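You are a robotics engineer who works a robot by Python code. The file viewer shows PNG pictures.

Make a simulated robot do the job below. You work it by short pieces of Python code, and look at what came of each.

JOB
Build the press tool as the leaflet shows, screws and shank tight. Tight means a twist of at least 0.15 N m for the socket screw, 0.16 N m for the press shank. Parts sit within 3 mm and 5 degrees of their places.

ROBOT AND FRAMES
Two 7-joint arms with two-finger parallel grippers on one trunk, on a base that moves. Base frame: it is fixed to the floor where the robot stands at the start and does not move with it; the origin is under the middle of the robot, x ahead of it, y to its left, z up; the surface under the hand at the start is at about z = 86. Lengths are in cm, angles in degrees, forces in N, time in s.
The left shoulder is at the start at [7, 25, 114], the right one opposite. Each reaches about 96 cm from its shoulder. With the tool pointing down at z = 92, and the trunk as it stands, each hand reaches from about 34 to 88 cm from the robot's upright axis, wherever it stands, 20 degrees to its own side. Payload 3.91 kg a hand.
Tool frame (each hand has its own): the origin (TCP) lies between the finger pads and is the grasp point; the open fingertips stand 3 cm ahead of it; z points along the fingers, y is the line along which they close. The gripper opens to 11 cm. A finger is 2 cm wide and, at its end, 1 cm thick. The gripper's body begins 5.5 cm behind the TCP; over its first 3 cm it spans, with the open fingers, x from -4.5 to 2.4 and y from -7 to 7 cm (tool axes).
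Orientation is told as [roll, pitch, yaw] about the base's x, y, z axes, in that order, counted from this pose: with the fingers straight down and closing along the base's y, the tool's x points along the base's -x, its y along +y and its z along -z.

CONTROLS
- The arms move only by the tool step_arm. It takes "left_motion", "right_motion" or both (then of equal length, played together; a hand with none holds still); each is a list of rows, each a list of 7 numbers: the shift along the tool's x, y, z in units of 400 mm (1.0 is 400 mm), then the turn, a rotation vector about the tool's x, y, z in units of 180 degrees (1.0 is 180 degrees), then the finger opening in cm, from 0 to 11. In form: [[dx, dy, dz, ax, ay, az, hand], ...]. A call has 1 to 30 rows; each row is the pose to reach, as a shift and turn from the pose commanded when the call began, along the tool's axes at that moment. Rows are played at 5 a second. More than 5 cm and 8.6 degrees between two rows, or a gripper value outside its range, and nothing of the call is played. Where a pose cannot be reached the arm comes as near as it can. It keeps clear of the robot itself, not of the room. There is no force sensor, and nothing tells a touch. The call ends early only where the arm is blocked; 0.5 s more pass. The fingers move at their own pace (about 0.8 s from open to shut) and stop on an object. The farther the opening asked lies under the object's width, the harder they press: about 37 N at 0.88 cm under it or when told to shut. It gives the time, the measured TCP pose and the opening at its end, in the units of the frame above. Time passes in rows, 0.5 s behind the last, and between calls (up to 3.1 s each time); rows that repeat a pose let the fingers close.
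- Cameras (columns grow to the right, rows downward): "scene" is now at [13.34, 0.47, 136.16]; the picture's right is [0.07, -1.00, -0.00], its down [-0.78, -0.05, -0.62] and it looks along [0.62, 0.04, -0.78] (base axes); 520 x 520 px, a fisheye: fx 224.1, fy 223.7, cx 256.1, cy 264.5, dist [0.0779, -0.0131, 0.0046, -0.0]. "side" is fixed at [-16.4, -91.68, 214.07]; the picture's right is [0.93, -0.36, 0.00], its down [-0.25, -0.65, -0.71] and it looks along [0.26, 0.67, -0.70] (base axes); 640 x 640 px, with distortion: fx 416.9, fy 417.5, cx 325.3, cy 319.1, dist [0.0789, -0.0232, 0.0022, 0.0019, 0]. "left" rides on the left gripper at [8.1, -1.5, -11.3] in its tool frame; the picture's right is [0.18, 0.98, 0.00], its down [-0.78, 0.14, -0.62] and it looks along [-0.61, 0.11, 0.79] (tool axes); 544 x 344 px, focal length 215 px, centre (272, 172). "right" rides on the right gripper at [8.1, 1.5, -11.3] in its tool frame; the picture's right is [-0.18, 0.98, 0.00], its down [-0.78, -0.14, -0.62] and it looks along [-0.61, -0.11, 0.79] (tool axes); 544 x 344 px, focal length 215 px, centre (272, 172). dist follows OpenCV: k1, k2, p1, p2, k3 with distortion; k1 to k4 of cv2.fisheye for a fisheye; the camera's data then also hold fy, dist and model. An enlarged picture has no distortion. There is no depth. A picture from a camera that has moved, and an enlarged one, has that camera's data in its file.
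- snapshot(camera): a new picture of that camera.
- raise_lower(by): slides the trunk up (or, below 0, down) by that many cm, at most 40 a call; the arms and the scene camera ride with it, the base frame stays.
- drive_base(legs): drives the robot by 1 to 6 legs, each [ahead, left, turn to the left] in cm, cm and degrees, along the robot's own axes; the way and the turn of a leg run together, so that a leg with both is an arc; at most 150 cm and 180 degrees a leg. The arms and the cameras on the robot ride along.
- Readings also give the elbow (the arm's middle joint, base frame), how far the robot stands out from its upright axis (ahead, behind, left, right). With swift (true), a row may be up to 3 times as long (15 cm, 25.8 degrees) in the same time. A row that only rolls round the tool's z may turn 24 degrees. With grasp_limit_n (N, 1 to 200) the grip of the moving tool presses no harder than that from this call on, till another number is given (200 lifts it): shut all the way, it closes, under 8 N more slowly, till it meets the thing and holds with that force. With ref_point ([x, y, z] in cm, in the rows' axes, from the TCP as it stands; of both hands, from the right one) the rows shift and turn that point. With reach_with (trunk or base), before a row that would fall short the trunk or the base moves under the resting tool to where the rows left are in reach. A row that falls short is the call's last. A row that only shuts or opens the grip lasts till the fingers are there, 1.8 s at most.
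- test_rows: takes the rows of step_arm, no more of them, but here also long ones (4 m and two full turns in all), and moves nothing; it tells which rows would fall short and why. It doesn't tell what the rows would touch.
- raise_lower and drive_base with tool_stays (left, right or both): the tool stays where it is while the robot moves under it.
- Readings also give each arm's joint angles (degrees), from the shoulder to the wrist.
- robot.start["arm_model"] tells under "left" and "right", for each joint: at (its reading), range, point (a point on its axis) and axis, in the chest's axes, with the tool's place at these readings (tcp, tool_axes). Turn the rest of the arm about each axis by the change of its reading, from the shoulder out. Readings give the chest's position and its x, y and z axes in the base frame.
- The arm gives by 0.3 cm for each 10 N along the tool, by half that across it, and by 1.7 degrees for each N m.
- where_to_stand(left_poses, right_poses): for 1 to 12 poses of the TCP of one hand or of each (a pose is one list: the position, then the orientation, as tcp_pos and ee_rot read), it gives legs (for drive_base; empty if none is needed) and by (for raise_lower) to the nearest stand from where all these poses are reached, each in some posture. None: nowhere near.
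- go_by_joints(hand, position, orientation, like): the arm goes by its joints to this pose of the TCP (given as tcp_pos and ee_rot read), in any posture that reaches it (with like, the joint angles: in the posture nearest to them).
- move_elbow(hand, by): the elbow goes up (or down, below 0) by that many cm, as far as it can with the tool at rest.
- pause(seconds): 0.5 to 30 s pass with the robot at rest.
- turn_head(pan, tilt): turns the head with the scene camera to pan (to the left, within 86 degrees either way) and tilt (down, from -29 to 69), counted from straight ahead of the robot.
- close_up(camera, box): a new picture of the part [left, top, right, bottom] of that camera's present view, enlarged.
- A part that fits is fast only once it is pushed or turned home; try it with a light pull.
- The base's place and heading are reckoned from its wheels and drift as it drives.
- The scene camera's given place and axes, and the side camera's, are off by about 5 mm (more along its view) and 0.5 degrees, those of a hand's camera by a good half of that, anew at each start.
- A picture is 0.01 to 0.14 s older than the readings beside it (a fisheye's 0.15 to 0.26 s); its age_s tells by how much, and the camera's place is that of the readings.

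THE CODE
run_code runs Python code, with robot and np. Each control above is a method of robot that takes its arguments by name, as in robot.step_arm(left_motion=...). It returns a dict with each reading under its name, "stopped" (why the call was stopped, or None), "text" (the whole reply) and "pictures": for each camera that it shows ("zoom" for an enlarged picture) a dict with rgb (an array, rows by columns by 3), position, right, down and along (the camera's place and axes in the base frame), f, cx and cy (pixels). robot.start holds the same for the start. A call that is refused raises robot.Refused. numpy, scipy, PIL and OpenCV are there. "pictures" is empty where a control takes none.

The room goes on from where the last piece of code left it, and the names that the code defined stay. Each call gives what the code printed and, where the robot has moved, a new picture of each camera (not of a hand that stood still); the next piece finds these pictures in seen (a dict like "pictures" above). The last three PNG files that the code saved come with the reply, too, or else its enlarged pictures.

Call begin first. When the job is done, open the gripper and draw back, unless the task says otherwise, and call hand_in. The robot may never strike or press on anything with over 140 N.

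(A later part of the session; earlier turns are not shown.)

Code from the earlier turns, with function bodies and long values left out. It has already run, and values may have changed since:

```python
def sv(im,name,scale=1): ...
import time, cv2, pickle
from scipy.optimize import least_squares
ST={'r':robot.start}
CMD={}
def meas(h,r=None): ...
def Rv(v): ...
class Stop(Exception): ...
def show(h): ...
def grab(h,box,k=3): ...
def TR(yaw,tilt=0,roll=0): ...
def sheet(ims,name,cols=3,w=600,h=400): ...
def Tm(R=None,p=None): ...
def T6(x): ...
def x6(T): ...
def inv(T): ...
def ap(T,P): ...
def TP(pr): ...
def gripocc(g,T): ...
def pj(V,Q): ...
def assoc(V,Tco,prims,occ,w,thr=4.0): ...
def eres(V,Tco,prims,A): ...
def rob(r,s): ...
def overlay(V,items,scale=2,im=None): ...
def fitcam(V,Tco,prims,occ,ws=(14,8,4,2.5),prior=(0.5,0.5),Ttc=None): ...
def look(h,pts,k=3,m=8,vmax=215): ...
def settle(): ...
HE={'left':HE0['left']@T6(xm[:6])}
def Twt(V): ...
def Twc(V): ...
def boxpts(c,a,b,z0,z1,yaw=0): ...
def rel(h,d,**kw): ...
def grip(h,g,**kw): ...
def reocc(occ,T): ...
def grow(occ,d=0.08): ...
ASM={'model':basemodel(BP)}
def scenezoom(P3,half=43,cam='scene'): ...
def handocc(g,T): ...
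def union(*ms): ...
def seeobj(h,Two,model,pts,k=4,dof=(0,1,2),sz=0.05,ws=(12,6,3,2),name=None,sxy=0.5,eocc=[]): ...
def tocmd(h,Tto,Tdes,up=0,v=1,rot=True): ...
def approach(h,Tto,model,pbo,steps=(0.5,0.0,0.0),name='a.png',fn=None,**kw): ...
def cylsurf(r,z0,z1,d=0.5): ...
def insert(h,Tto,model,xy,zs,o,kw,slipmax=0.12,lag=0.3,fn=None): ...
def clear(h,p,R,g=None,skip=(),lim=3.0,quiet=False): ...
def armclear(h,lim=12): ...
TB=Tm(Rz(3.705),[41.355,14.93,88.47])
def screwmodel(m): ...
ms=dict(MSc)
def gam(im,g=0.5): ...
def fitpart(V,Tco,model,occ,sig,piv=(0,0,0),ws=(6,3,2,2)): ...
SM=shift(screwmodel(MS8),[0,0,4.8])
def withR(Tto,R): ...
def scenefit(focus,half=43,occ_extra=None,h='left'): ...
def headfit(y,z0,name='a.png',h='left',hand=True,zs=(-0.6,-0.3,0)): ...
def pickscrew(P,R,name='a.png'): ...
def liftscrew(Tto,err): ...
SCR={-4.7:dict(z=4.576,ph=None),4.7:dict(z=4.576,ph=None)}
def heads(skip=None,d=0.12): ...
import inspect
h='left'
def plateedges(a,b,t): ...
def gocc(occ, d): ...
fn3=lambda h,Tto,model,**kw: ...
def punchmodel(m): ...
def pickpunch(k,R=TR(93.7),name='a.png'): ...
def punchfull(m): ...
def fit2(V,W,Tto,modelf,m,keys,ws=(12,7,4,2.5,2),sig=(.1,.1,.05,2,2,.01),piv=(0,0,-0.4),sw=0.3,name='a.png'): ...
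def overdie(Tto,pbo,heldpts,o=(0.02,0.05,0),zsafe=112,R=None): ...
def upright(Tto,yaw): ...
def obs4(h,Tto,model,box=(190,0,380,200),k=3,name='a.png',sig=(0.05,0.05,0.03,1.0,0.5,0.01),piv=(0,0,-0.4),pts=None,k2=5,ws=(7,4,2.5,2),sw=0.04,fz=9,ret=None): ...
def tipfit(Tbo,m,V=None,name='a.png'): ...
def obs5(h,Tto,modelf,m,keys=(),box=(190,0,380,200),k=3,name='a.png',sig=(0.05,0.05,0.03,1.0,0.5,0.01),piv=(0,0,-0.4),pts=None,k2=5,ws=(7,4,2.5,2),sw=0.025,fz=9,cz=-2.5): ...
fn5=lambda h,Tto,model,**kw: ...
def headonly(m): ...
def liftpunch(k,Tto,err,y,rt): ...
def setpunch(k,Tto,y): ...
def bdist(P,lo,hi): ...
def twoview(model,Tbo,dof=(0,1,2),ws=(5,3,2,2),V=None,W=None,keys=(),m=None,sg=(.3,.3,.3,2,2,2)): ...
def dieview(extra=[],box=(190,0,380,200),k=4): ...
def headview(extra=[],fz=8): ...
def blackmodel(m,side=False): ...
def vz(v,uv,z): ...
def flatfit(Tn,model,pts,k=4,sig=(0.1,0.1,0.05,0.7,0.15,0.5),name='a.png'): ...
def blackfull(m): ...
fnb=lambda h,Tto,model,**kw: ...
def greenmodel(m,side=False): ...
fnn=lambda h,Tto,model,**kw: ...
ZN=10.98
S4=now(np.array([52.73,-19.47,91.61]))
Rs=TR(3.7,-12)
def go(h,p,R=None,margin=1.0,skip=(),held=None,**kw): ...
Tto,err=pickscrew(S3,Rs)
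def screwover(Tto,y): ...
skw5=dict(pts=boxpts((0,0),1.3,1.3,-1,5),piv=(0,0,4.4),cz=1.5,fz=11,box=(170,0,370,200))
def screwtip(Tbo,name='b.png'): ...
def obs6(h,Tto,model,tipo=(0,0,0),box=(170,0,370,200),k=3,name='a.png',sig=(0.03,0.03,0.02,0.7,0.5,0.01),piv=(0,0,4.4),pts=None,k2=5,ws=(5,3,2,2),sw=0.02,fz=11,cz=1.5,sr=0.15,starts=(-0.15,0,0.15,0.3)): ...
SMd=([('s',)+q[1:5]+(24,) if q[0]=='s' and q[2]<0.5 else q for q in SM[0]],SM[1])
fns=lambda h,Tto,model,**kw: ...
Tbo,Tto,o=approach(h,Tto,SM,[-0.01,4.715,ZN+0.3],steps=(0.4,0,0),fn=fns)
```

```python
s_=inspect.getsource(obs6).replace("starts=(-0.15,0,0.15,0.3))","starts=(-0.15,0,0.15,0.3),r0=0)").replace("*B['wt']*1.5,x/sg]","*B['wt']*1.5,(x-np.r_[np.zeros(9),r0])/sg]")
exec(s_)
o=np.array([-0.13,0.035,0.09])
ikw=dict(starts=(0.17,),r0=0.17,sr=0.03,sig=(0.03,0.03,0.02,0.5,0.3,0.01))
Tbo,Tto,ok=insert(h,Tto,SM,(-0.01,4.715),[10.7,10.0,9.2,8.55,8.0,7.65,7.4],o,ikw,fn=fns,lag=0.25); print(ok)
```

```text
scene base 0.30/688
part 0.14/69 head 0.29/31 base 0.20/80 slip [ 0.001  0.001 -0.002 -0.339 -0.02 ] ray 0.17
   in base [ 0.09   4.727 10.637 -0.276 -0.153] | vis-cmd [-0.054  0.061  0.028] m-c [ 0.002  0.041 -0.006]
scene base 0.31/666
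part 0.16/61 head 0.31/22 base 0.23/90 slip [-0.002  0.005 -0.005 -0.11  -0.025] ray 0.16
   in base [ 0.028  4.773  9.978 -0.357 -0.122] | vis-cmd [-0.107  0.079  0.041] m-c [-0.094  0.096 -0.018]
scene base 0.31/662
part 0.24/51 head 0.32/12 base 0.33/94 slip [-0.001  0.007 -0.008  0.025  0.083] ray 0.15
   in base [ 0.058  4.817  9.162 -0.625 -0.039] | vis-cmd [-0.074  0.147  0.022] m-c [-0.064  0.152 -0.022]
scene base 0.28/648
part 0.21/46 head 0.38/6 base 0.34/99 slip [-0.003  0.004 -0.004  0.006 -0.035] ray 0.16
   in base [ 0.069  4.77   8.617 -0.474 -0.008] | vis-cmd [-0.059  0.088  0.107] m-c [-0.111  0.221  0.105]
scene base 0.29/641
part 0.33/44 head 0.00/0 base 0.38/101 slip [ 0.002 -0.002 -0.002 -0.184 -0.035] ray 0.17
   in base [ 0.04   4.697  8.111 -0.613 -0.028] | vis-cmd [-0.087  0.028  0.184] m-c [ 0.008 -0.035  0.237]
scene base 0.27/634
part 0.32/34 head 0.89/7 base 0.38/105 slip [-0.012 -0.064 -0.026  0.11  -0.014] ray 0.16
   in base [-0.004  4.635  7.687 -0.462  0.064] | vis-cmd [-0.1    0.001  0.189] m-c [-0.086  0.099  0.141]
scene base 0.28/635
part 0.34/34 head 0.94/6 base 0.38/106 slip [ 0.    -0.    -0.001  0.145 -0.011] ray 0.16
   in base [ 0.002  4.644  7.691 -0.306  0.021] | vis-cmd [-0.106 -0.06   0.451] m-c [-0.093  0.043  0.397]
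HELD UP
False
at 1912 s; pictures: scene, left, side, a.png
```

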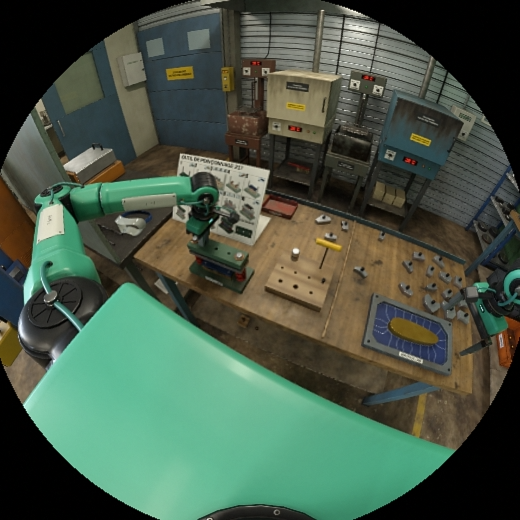

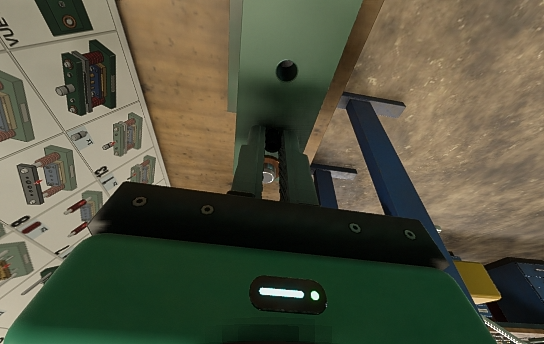

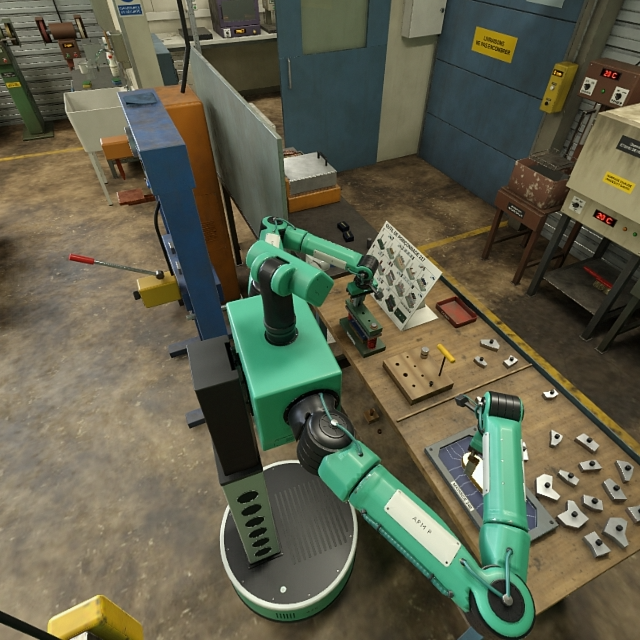

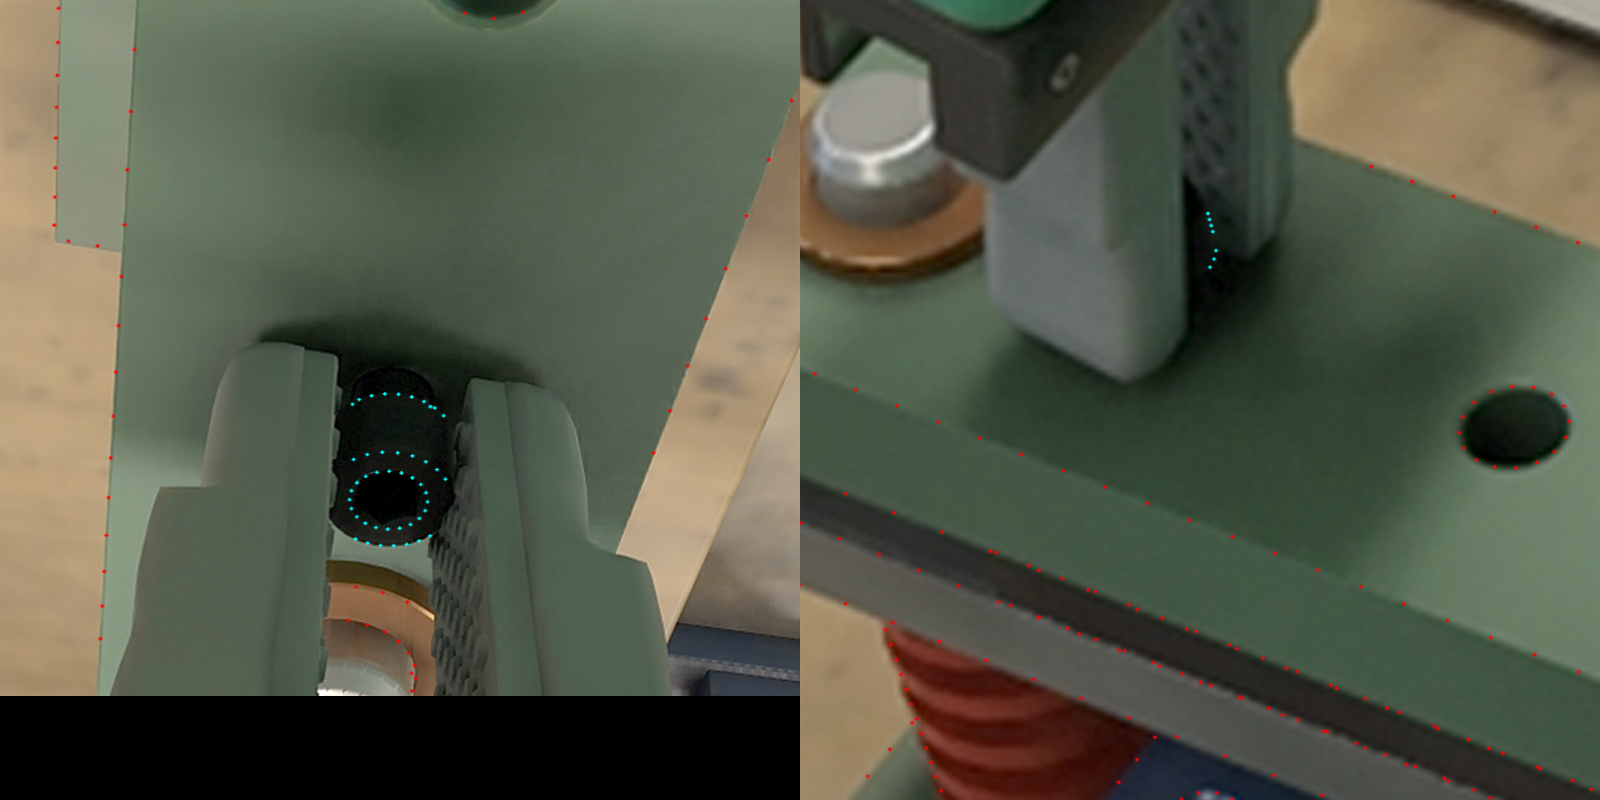

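```python
rel(h,[0,0,0.3],v=0.2); print(grip(h,1.7)); print(grip(h,3)); rel(h,[0,0,3],v=0.7); rel(h,[0,0,6],v=1.5); go(h,[46,-2,112]); settle()
T=headfit(4.715,12.45,name='b.png',zs=(-0.2,0,0.2))
go(h,[48,-8,112],TR(40,-12)); go(h,[50,-18,112],Rs,grip=2.4)
Tto,err=pickscrew(S4,Rs)
```

```text
1.65
2.97
scene base 0.28/727
head top [ 0.003  4.709 12.412] score 39.7/78
clear [(0.92, 'tip', 'stand'), (2.27, 'bump', 'key'), (2.68, 'finger', 'stand')]
arm clear [(9.5, 'fore', 'key')]
see: med 0.13 n 78 shift [ 0.052 -0.112  0.002]
see: med 0.15 n 80 shift [-0.029  0.031 -0.002]
see: med 0.19 n 79 shift [0.062 0.057 0.051]
err [ 0.111 -0.065 -0.095]
left t 1932.7 p [ 52.11 -19.3   93.68] rpy [0.0, -11.9, 3.7] g 2.35 | m-c [0.04  0.206 0.1  ] [-0.01  0.1   0.  ] | q [75.0, 23.3, -98.5, 95.9, -117.9, 75.5, -97.3] el [37.44, 14.94, 120.92] chest [-5.83, -23.81, 131.02]
at 1933 s; pictures: scene, left, side, b.png, a.png
```

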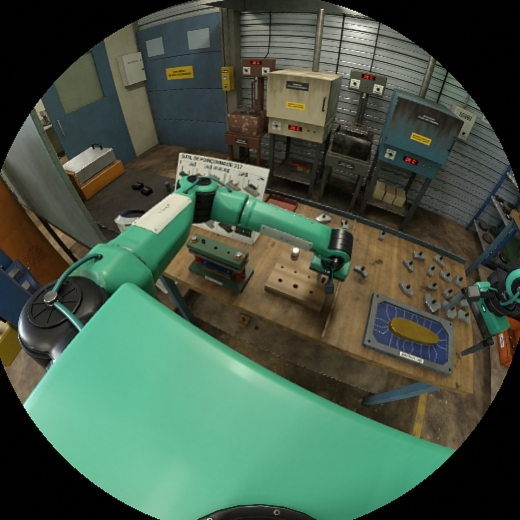

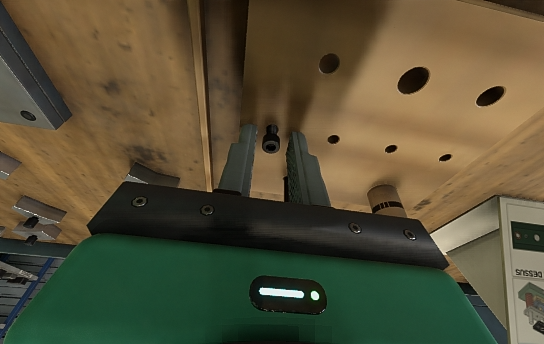

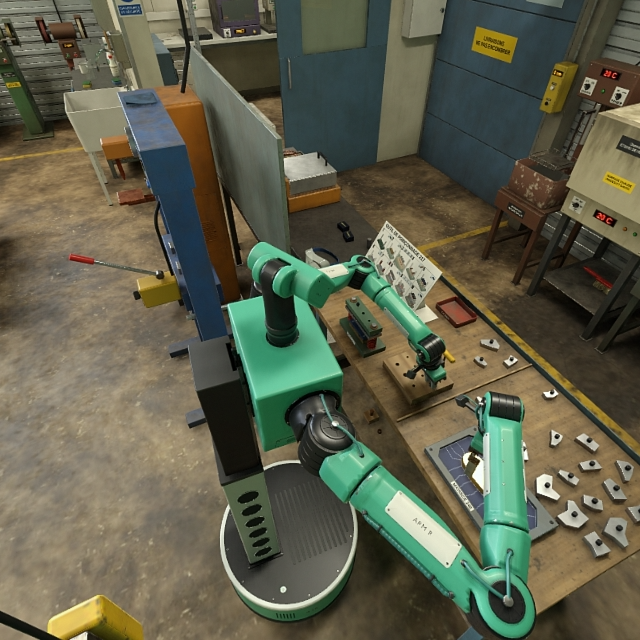

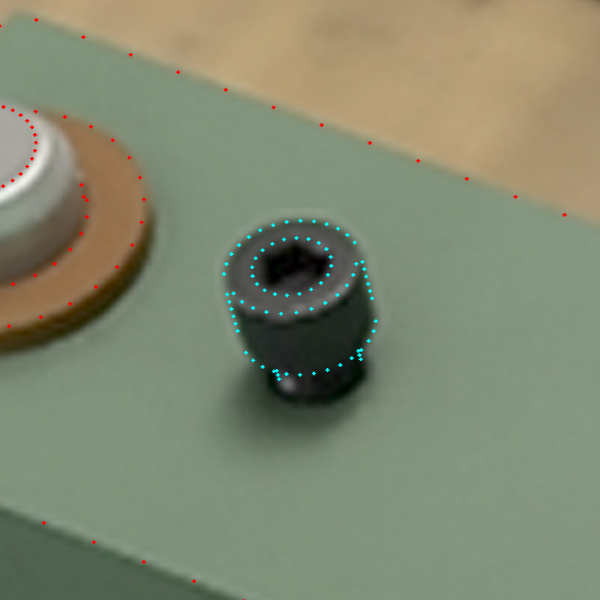

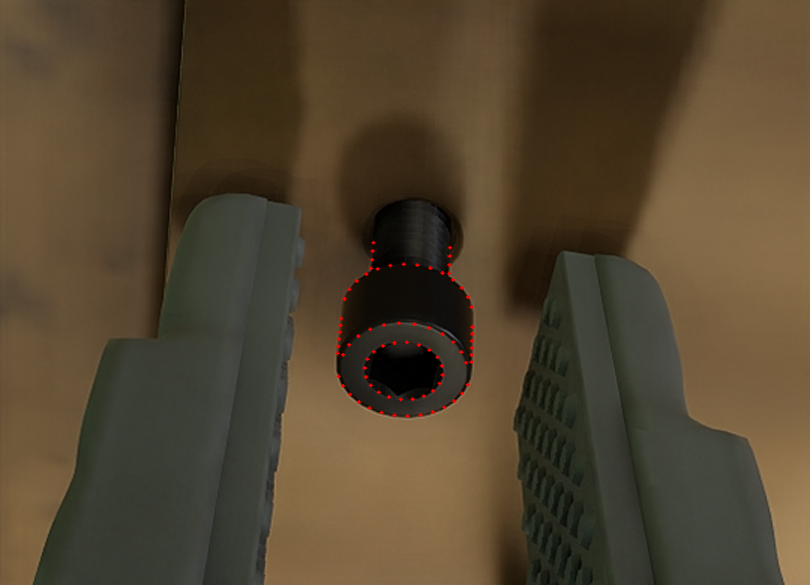

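```python
err[0]=0
Tto=liftscrew(Tto,err)
SCRLOW=dict(SCR); SCR={4.7:dict(z=12.41,ph=None,c=np.array([0.0,4.71]))}
ASM['model']=union(ASM['m11'],([],heads()))
Tto=screwover(Tto,-4.7); armclear(h)
Tbo,Tto=fns(h,Tto,SM,sig=(.1,.1,.05,2,1,.01),ws=(8,5,3,2))
Tbo,Tto,o=approach(h,Tto,SM,[-0.01,-4.685,ZN+0.3],steps=(0.4,0,0),fn=fns); print(o)
```

```text
grip 1.16
left t 1937.7 p [ 52.23 -19.34  99.58] rpy [0.0, -11.9, 3.7] g 1.16 | m-c [ 0.16   0.166 -0.   ] [-0.01  0.1   0.  ] | q [79.6, 24.4, -95.7, 99.4, -113.2, 80.0, -97.4] el [37.54, 15.72, 124.12] chest [-5.83, -23.8, 131.02]
0.1398683838831971 65 [ 0.04   0.002  0.006 -0.253 -1.004  0.   ]
lean [-0.273 -1.07  -0.033]
arm clear [(10.8, 'upper', 'partition')]
scene base 0.27/732
part 0.00/0 head 0.17/5 base 0.47/265 slip [ 0.012 -0.     0.002  0.225 -0.049] ray 0.02
   in base [ 0.025 -4.553 12.573  0.464 -0.139] | vis-cmd [-0.019  0.166 -0.012] m-c [0.023 0.145 0.001]
scene base 0.28/731
part 0.00/0 head 0.40/4 base 0.48/266 slip [-0.001  0.001 -0.     0.014  0.013] ray -0.03
   in base [ 0.019 -4.519 12.523  0.478 -0.127] | vis-cmd [-0.025  0.198 -0.061] m-c [0.023 0.145 0.001]
scene base 0.29/716
part 0.21/5 head 0.18/9 base 0.47/268 slip [ 0.002 -0.003  0.    -0.133 -0.037] ray 0.06
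   in base [ 0.083 -4.845 11.812  0.359 -0.145] | vis-cmd [0.075 0.056 0.07 ] m-c [0.17  0.032 0.055]
scene base 0.30/703
part 0.33/5 head 0.44/5 base 0.51/256 slip [-0.014 -0.006 -0.001 -0.256  0.288] ray 0.00
   in base [-0.062 -4.613 11.232  0.096  0.132] | vis-cmd [ 0.018  0.2   -0.021] m-c [-0.029  0.235  0.053]
scene base 0.28/701
part 0.15/5 head 0.44/4 base 0.54/254 slip [ 0.005 -0.004 -0.001 -0.159 -0.104] ray -0.02
   in base [-0.049 -4.616 11.206 -0.061  0.029] | vis-cmd [-0.028  0.233 -0.07 ] m-c [-0.075  0.246  0.028]
[ 0.015  0.215 -0.024]
at 1953 s; pictures: scene, left, side, b.png, a.png
```

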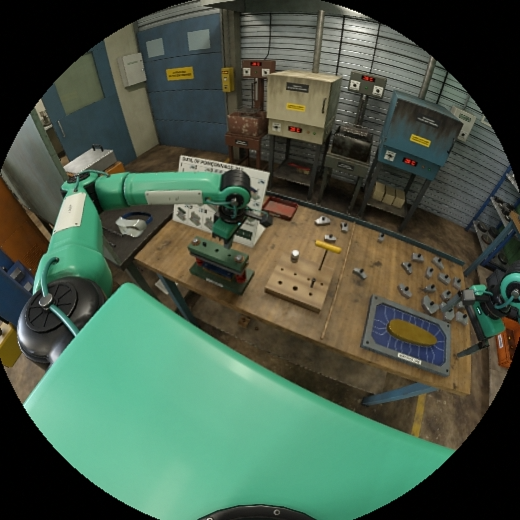

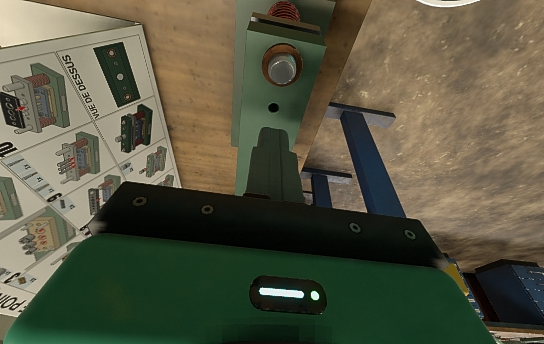

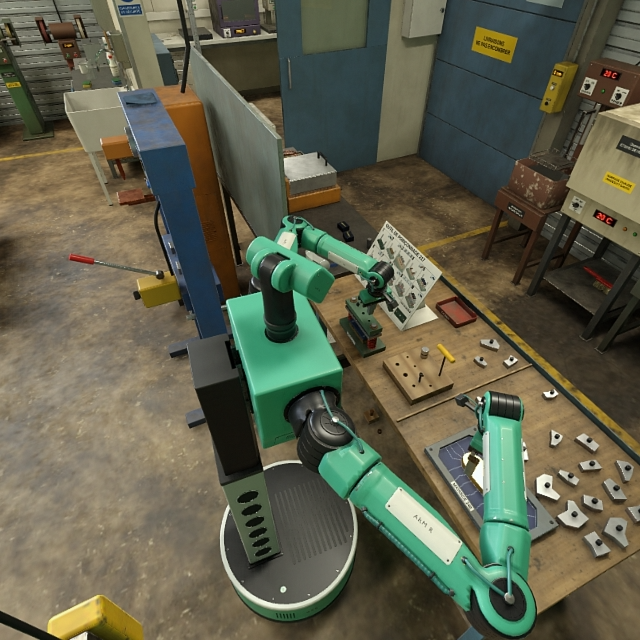

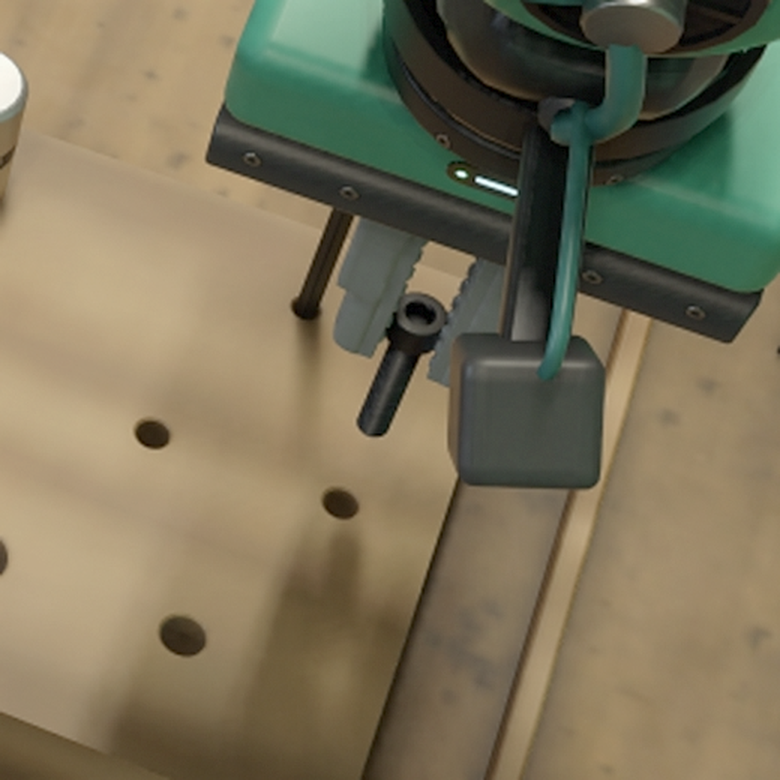

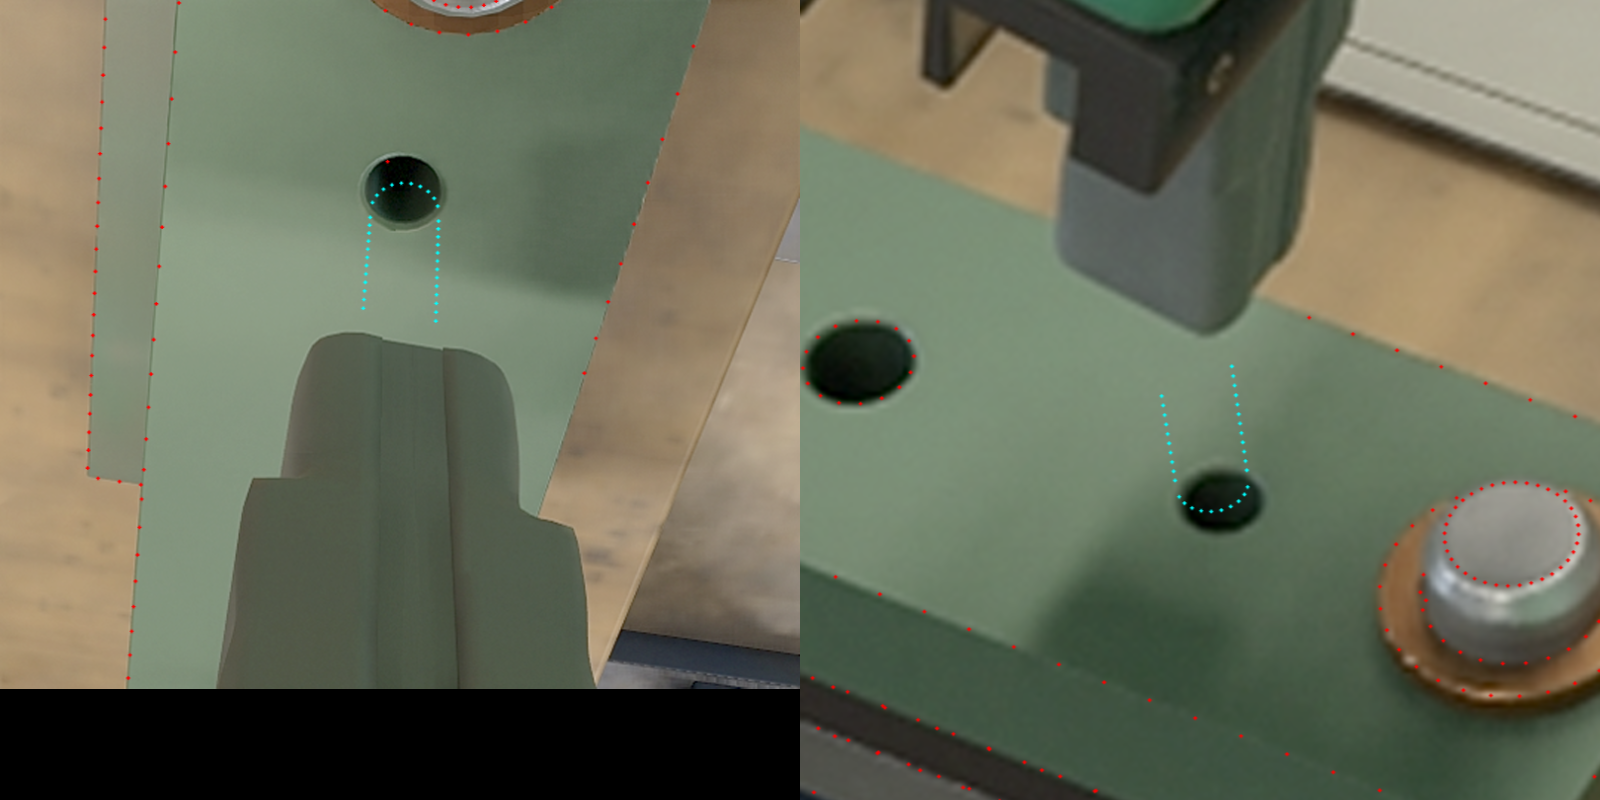

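```python
show(h)
W=scenezoom([51,-16,90],30); sv(gam(W['rgb'],0.8),'a.png',2)
b=robot.close_up(camera='side',box=[370,330,470,430])['pictures']['zoom']['rgb']; sv(b,'b.png',1.6)
```

```text
left t 1953.0 p [ 41.37   9.79 106.62] rpy [0.3, -11.2, 93.5] g 0.03 | m-c [-0.075  0.246  0.028] [ 0.25 -0.03 -0.14] | q [79.6, 64.1, -89.4, 121.2, -103.6, 94.8, -28.3] el [19.96, 36.44, 129.08] chest [-5.99, -23.47, 132.5]
at 1953 s; pictures: a.png, b.png
```

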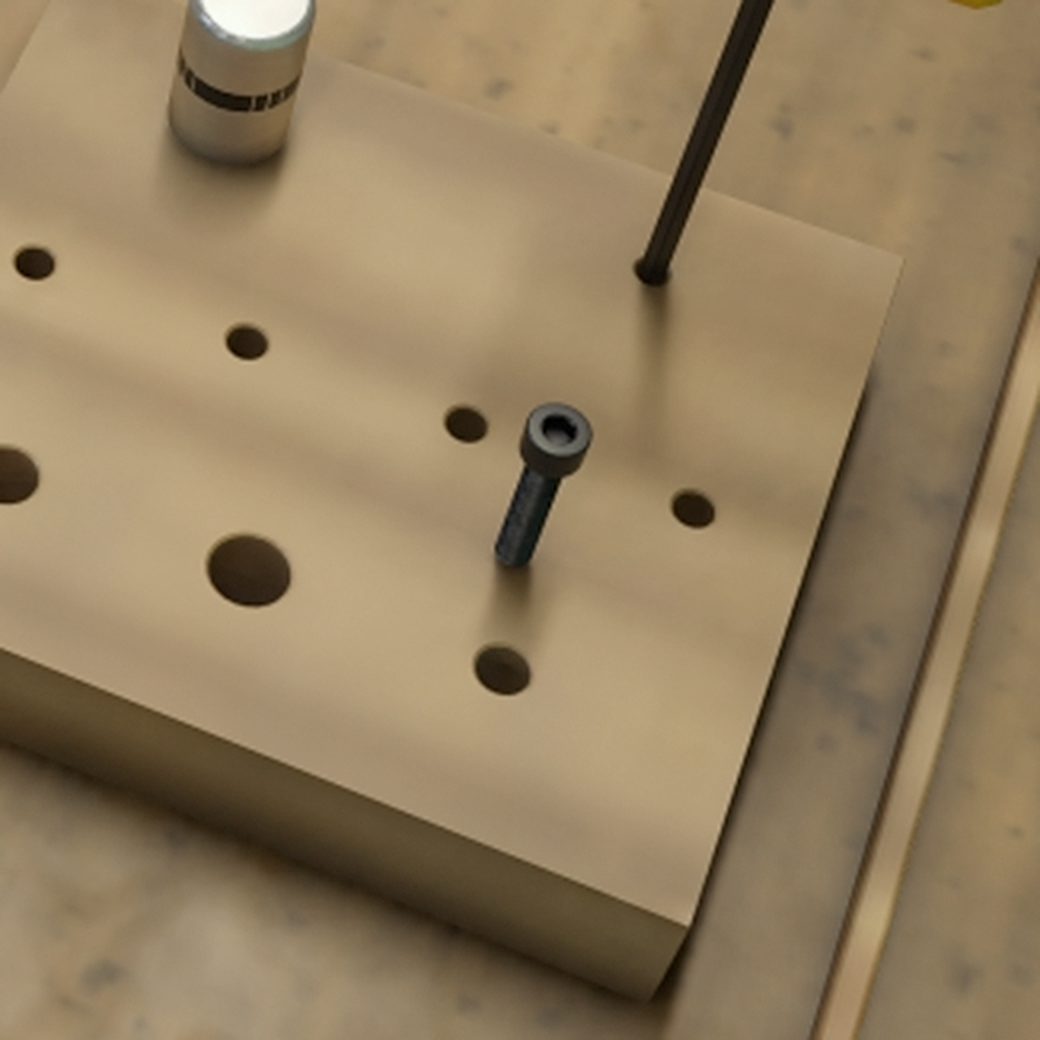

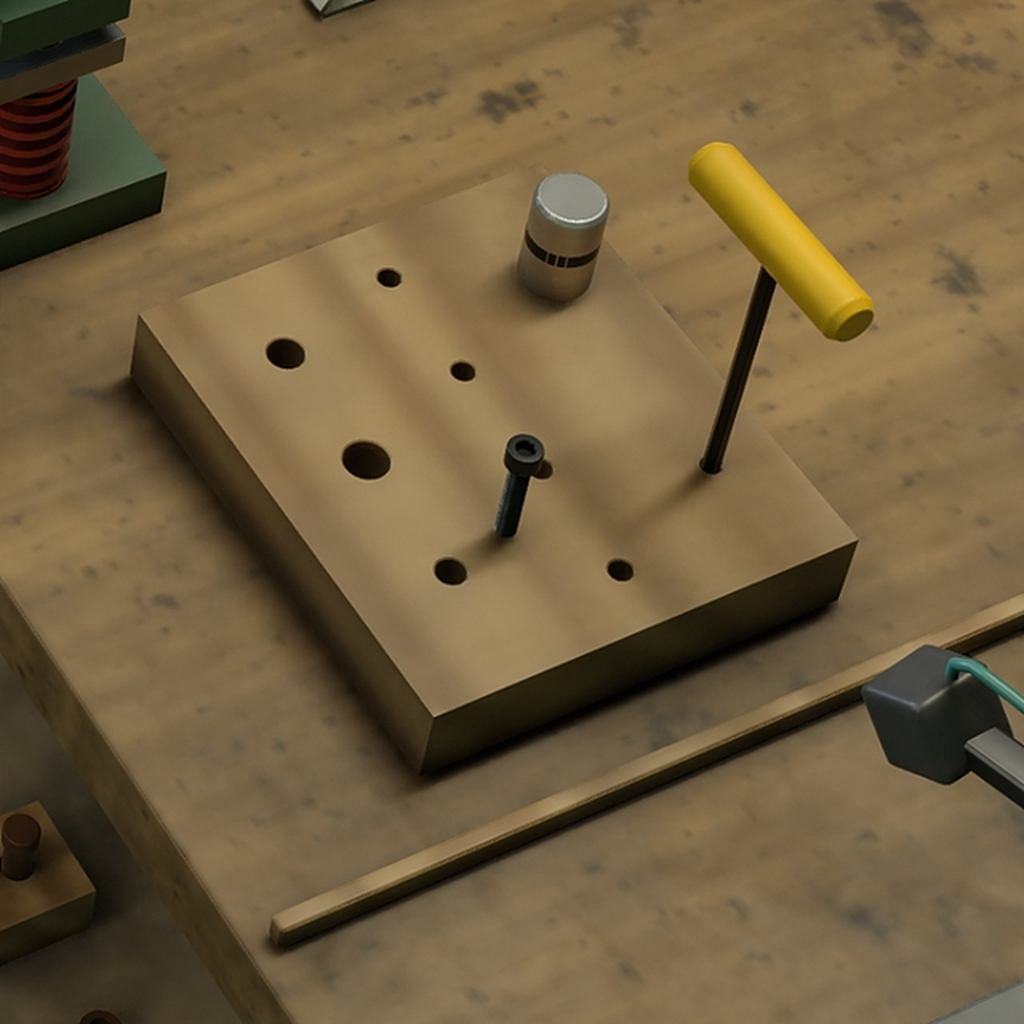

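```python
S=inv(W['Twc'])@TB@ST['scorr']@inv(TB); Wc=inv(S)
def wz(uv,z):
    d=Wc[:3,:3]@[(uv[0]-W['cx'])/W['f'],(uv[1]-W['cy'])/W['f'],1]; return Wc[:3,3]+d*(z-Wc[2,3])/d[2]
print('tip',wz((513/2,556/2),89.45),'top',wz((558/2,431/2),94.25),'s4 hole',wz((693/2,509/2),89.45),S4)
P5=wz((558/2,431/2),94.25)+np.r_[(S4-wz((693/2,509/2),89.45))[:2],0]; print(P5)
rel(h,[0,0,4],v=1.5,grip=3.5); go(h,[46,-2,112]); go(h,[48,-10,112],TR(40)); go(h,[P5[0],P5[1],110],TR(3.7)); go(h,[P5[0],P5[1],101]); settle()
sm5=screwmodel(dict(ms,L=4.0,n=14,tip=0.08)); sp5=boxpts((0,0),1.5,1.5,-5,0.3)
Tto=seeobj(h,Tm(p=P5),sm5,sp5,5,dof=(0,1),ws=(25,14,7,3,2),name='a.png'); Two=Twt(ST['V'])@Tto; print(Two[:3,3])
```

```text
tip [ 49.71  -16.428  89.45 ] top [ 49.669 -16.384  94.25 ] s4 hole [ 52.692 -19.353  89.45 ] [ 52.629 -19.285  91.621]
[ 49.606 -16.316  94.25 ]
see: med 0.26 n 102 shift [ 0.107 -0.007]
[ 49.713 -16.323  94.25 ]
at 1963 s; pictures: scene, left, side, a.png
```

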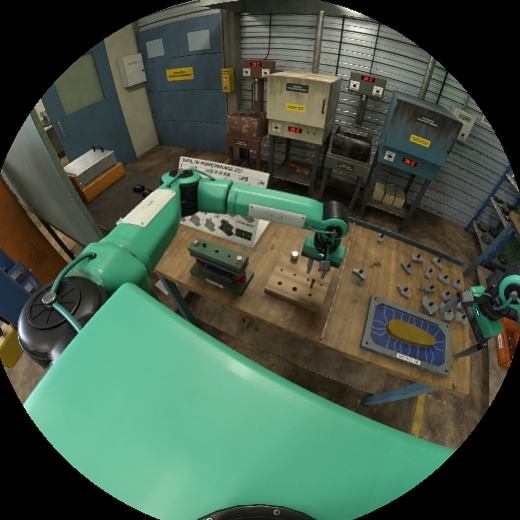

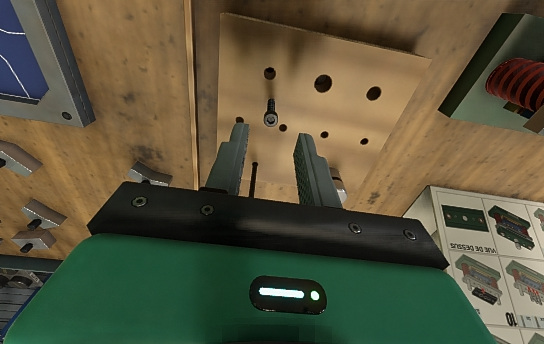

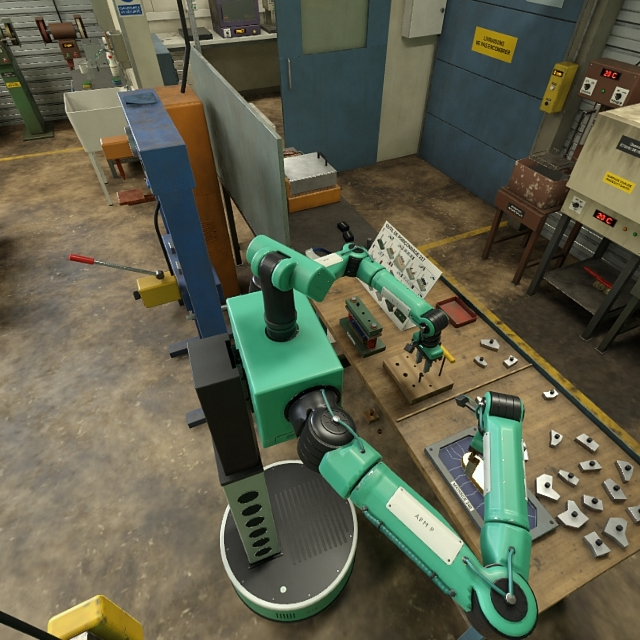

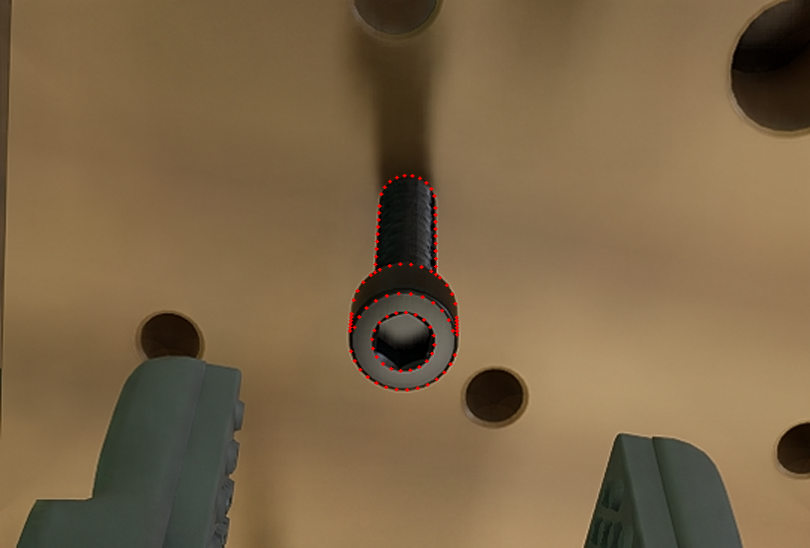

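```python
Rv5=TR(3.7); at=np.array([0,0,1.5]); Tdes=Tm(Rv5.T,at)
for up in (2.2,0.6,0.0):
    tocmd(h,Tto,Tdes,up,v=0.5,rot=False); Tto=seeobj(h,Two,sm5,sp5,5,dof=(0,1),ws=(10,5,3,2),name='a.png'); Two=Twt(ST['V'])@Tto; print(Tto[:3,3])
if abs(Tto[1,3])>0.06 or abs(Tto[0,3])>0.15:
    d=Rv5@(Tto[:3,3]-at); rel(h,[d[0]*0.7,d[1]*0.7,0],v=0.2); settle(); Tto=seeobj(h,Two,sm5,sp5,5,dof=(0,1),ws=(10,5,3,2),name='a.png'); print(Tto[:3,3])
show(h); clear(h,*CMD[h],3.5,lim=5)
```

```text
see: med 0.32 n 102 shift [ 0.041 -0.08 ]
[ 0.054 -0.193  3.485]
see: med 0.45 n 101 shift [0.038 0.036]
[0.073 0.119 2.176]
see: med 0.37 n 102 shift [ 0.057 -0.007]
[-0.042  0.121  1.459]
see: med 0.65 n 101 shift [-0.042  0.054]
[-0.058 -0.162  1.437]
left t 1968.6 p [ 49.75 -16.22  95.68] rpy [-0.3, 0.2, 3.8] g 3.5 | m-c [-0.04   0.168 -0.033] [-0.31  0.18  0.1 ] | q [72.3, 27.6, -93.4, 95.9, -107.1, 79.9, -105.3] el [35.64, 17.78, 121.9] chest [-6.03, -23.6, 132.75]
clear [(2.74, 'bump', 'key'), (3.2, 'tip', 'stand'), (4.78, 'flange', 'key'), (4.83, 'body', 'key')]
at 1969 s; pictures: scene, left, side, a.png
```

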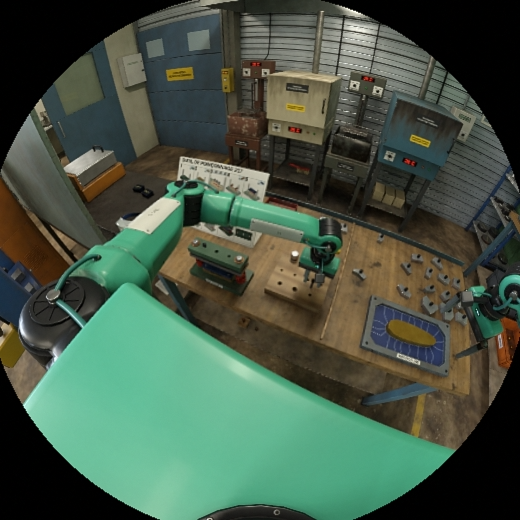

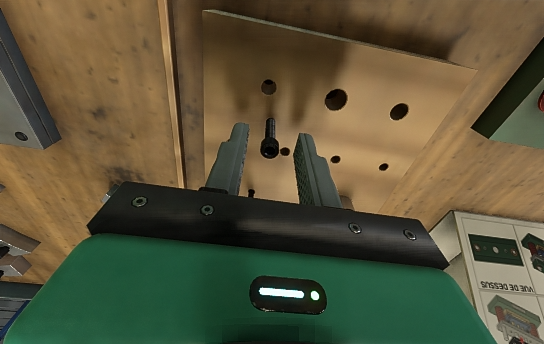

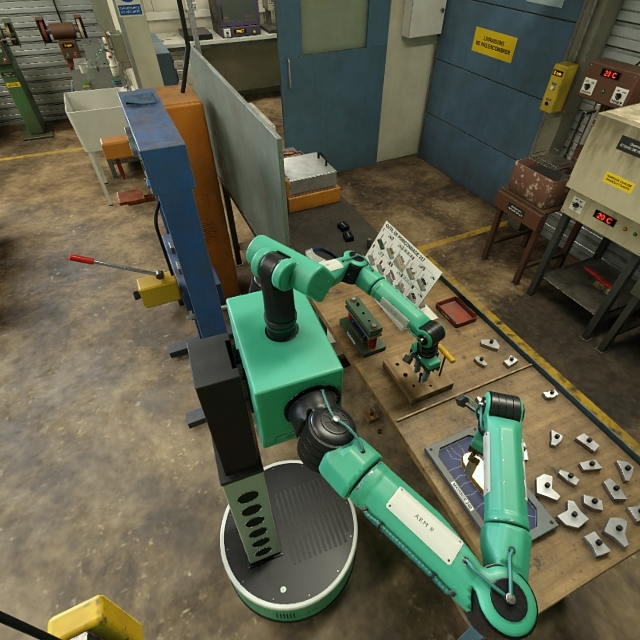

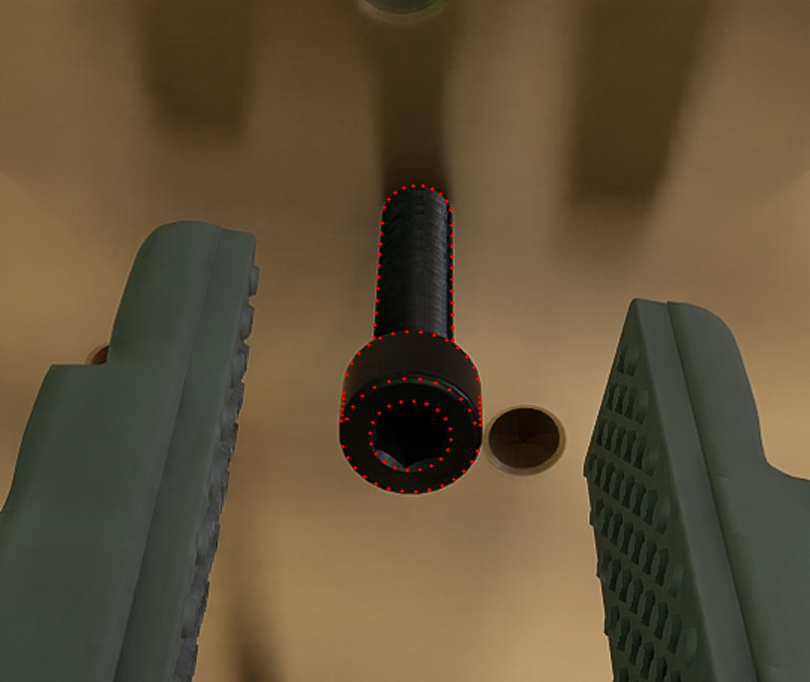

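```python
rel(h,[0,-0.05,0],v=0.1,grip=2.3); settle(); Tto=seeobj(h,Twt(ST['V'])@Tto,sm5,sp5,5,dof=(0,1),ws=(10,5,3,2)); print(Tto[:3,3])
print('grip',grip(h,0,grasp_limit_n=20)); print(settle()[h+'_grip_width'])
rel(h,[0,0,1.0],v=0.3); settle()
Tto=Tto.copy(); Tto[1,3]=0; Tto=Tto@Tm(p=[0,0,-4.8]); V=look(h,ap(TP(meas(h))@Tto,boxpts((0,0),1.3,1.3,-1,5)),5)
Tcp,e,n,x=fitpart(V,inv(HE[h])@Tto,SMd,[],(0.1,0.1,0.03,2,1,0.01),(0,0,4.4),ws=(12,8,5,3,2)); print(e,n,x); Tto=HE[h]@Tcp
sv(overlay(dict(V,rgb=gam(V['rgb'],0.6)),[(Tcp,SM[0],SM[1]+gripocc(V['g'],Tto))],1.5),'a.png'); print(ST['r'][h+'_grip_width'],ap(Tto,[0,0,4.8]))
```

```text
see: med 0.41 n 102 shift [ 0.109 -0.094]
[-0.028 -0.106  1.441]
grip 1.19
1.19
0.2030991269636005 73 [-0.002  0.014  0.019 -0.853  0.104 -0.   ]
1.19 [-0.028  0.02   1.422]
at 1974 s; pictures: scene, left, side, a.png
```

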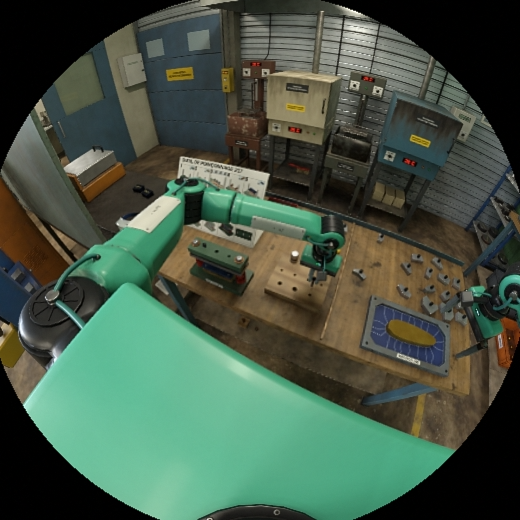

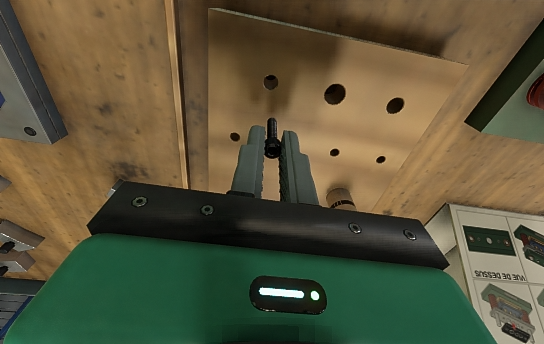

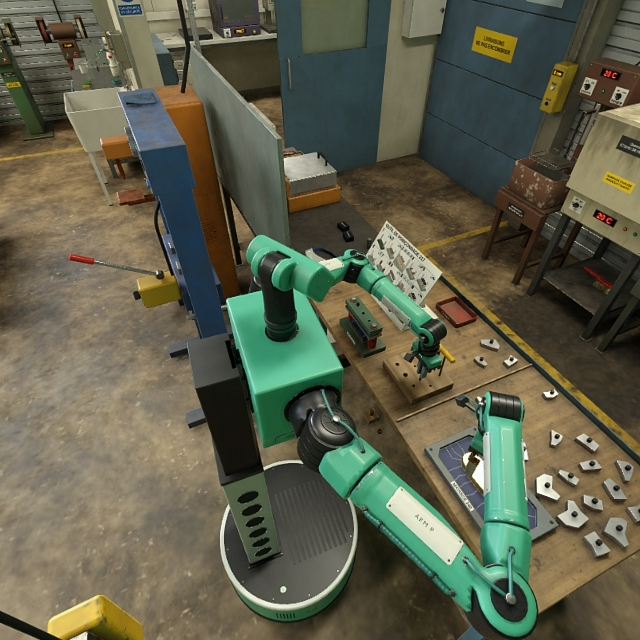

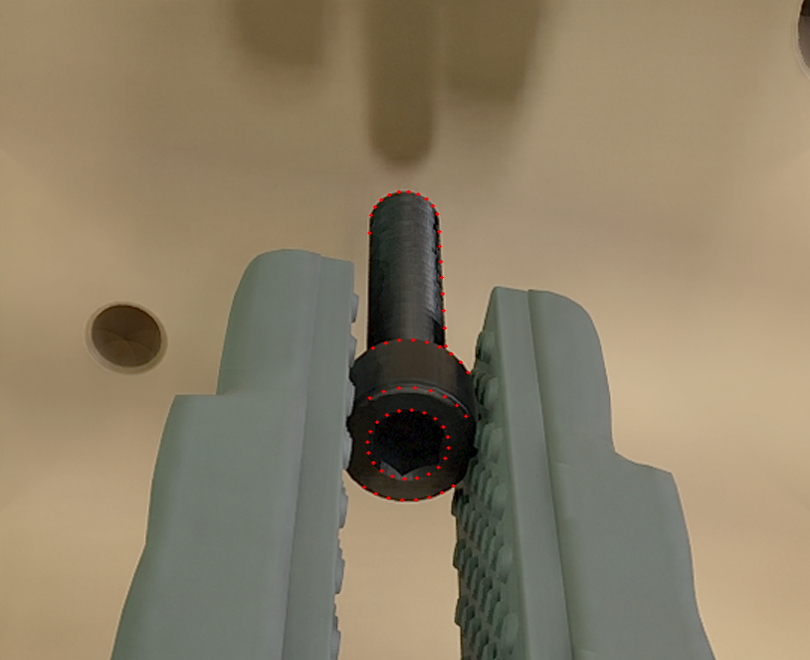

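```python
def holding(lo=0.8):
    g=ST['r'][h+'_grip_width']
    if g<lo: raise Stop('lost it, opening %.2f at %s'%(g,CMD[h][0]))
    return g
sp=ap(Tto,cylsurf(0.65,0,4.8)); R=upright(Tto,93.7)
for p,RR in (([47,-11,98],None),([46.5,-6,99],TR(45)),([46.5,-3,103],R),([45,1,109],R)):
    go(h,p,RR,held=sp,v=0.8,w=4); print(holding())
Tto=withR(Tto,R); p=ap(TB,[-0.01,-4.685,ZN+1.5])-R@Tto[:3,3]-[0,0.15,0]
go(h,[p[0],p[1],109],held=sp,v=0.8); print(holding()); go(h,p,held=sp,v=0.6); settle(); print(holding())
Tbo,Tto=fns(h,Tto,SM,sig=(.1,.1,.05,2,1,.01),ws=(8,5,3,2))
Tbo,Tto,o=approach(h,Tto,SM,[-0.01,-4.685,ZN+0.3],steps=(0.4,0,0),fn=fns); print(o)
```

```text
1.19
1.19
1.19
1.19
1.19
1.19
scene base 0.27/709
part 0.29/69 head 0.23/25 base 0.40/263 slip [ 0.003 -0.029  0.053  0.049 -0.001] ray 0.17
   in base [-0.096 -4.709 12.586  0.072  0.021] | vis-cmd [-0.087  0.144  0.053] m-c [-0.062  0.102 -0.072]
scene base 0.28/712
part 0.23/68 head 0.26/26 base 0.40/263 slip [ 0.003 -0.005  0.008  0.027  0.035] ray 0.16
   in base [-0.097 -4.709 12.593  0.1    0.056] | vis-cmd [-0.088  0.146  0.051] m-c [-0.062  0.102 -0.072]
scene base 0.27/692
part 0.31/69 head 0.26/26 base 0.40/264 slip [ 0.002 -0.006  0.007 -0.029  0.033] ray 0.12
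   in base [-0.063 -4.578 11.749  0.063  0.127] | vis-cmd [-0.144  0.259  0.113] m-c [-0.197  0.232  0.051]
scene base 0.30/689
part 0.25/70 head 0.19/25 base 0.41/257 slip [-0.    -0.004  0.007  0.028 -0.042] ray 0.15
   in base [ 0.028 -4.761 11.299  0.094  0.026] | vis-cmd [-0.09   0.149  0.104] m-c [-0.027  0.208 -0.081]
scene base 0.29/689
part 0.24/70 head 0.27/25 base 0.39/258 slip [ 0.    -0.002  0.006 -0.022 -0.006] ray 0.15
   in base [ 0.003 -4.723 11.24   0.096  0.021] | vis-cmd [-0.095  0.149  0.052] m-c [-0.004  0.2   -0.038]
[-0.105  0.173  0.08 ]
at 1992 s; pictures: scene, left, side, a.png
```

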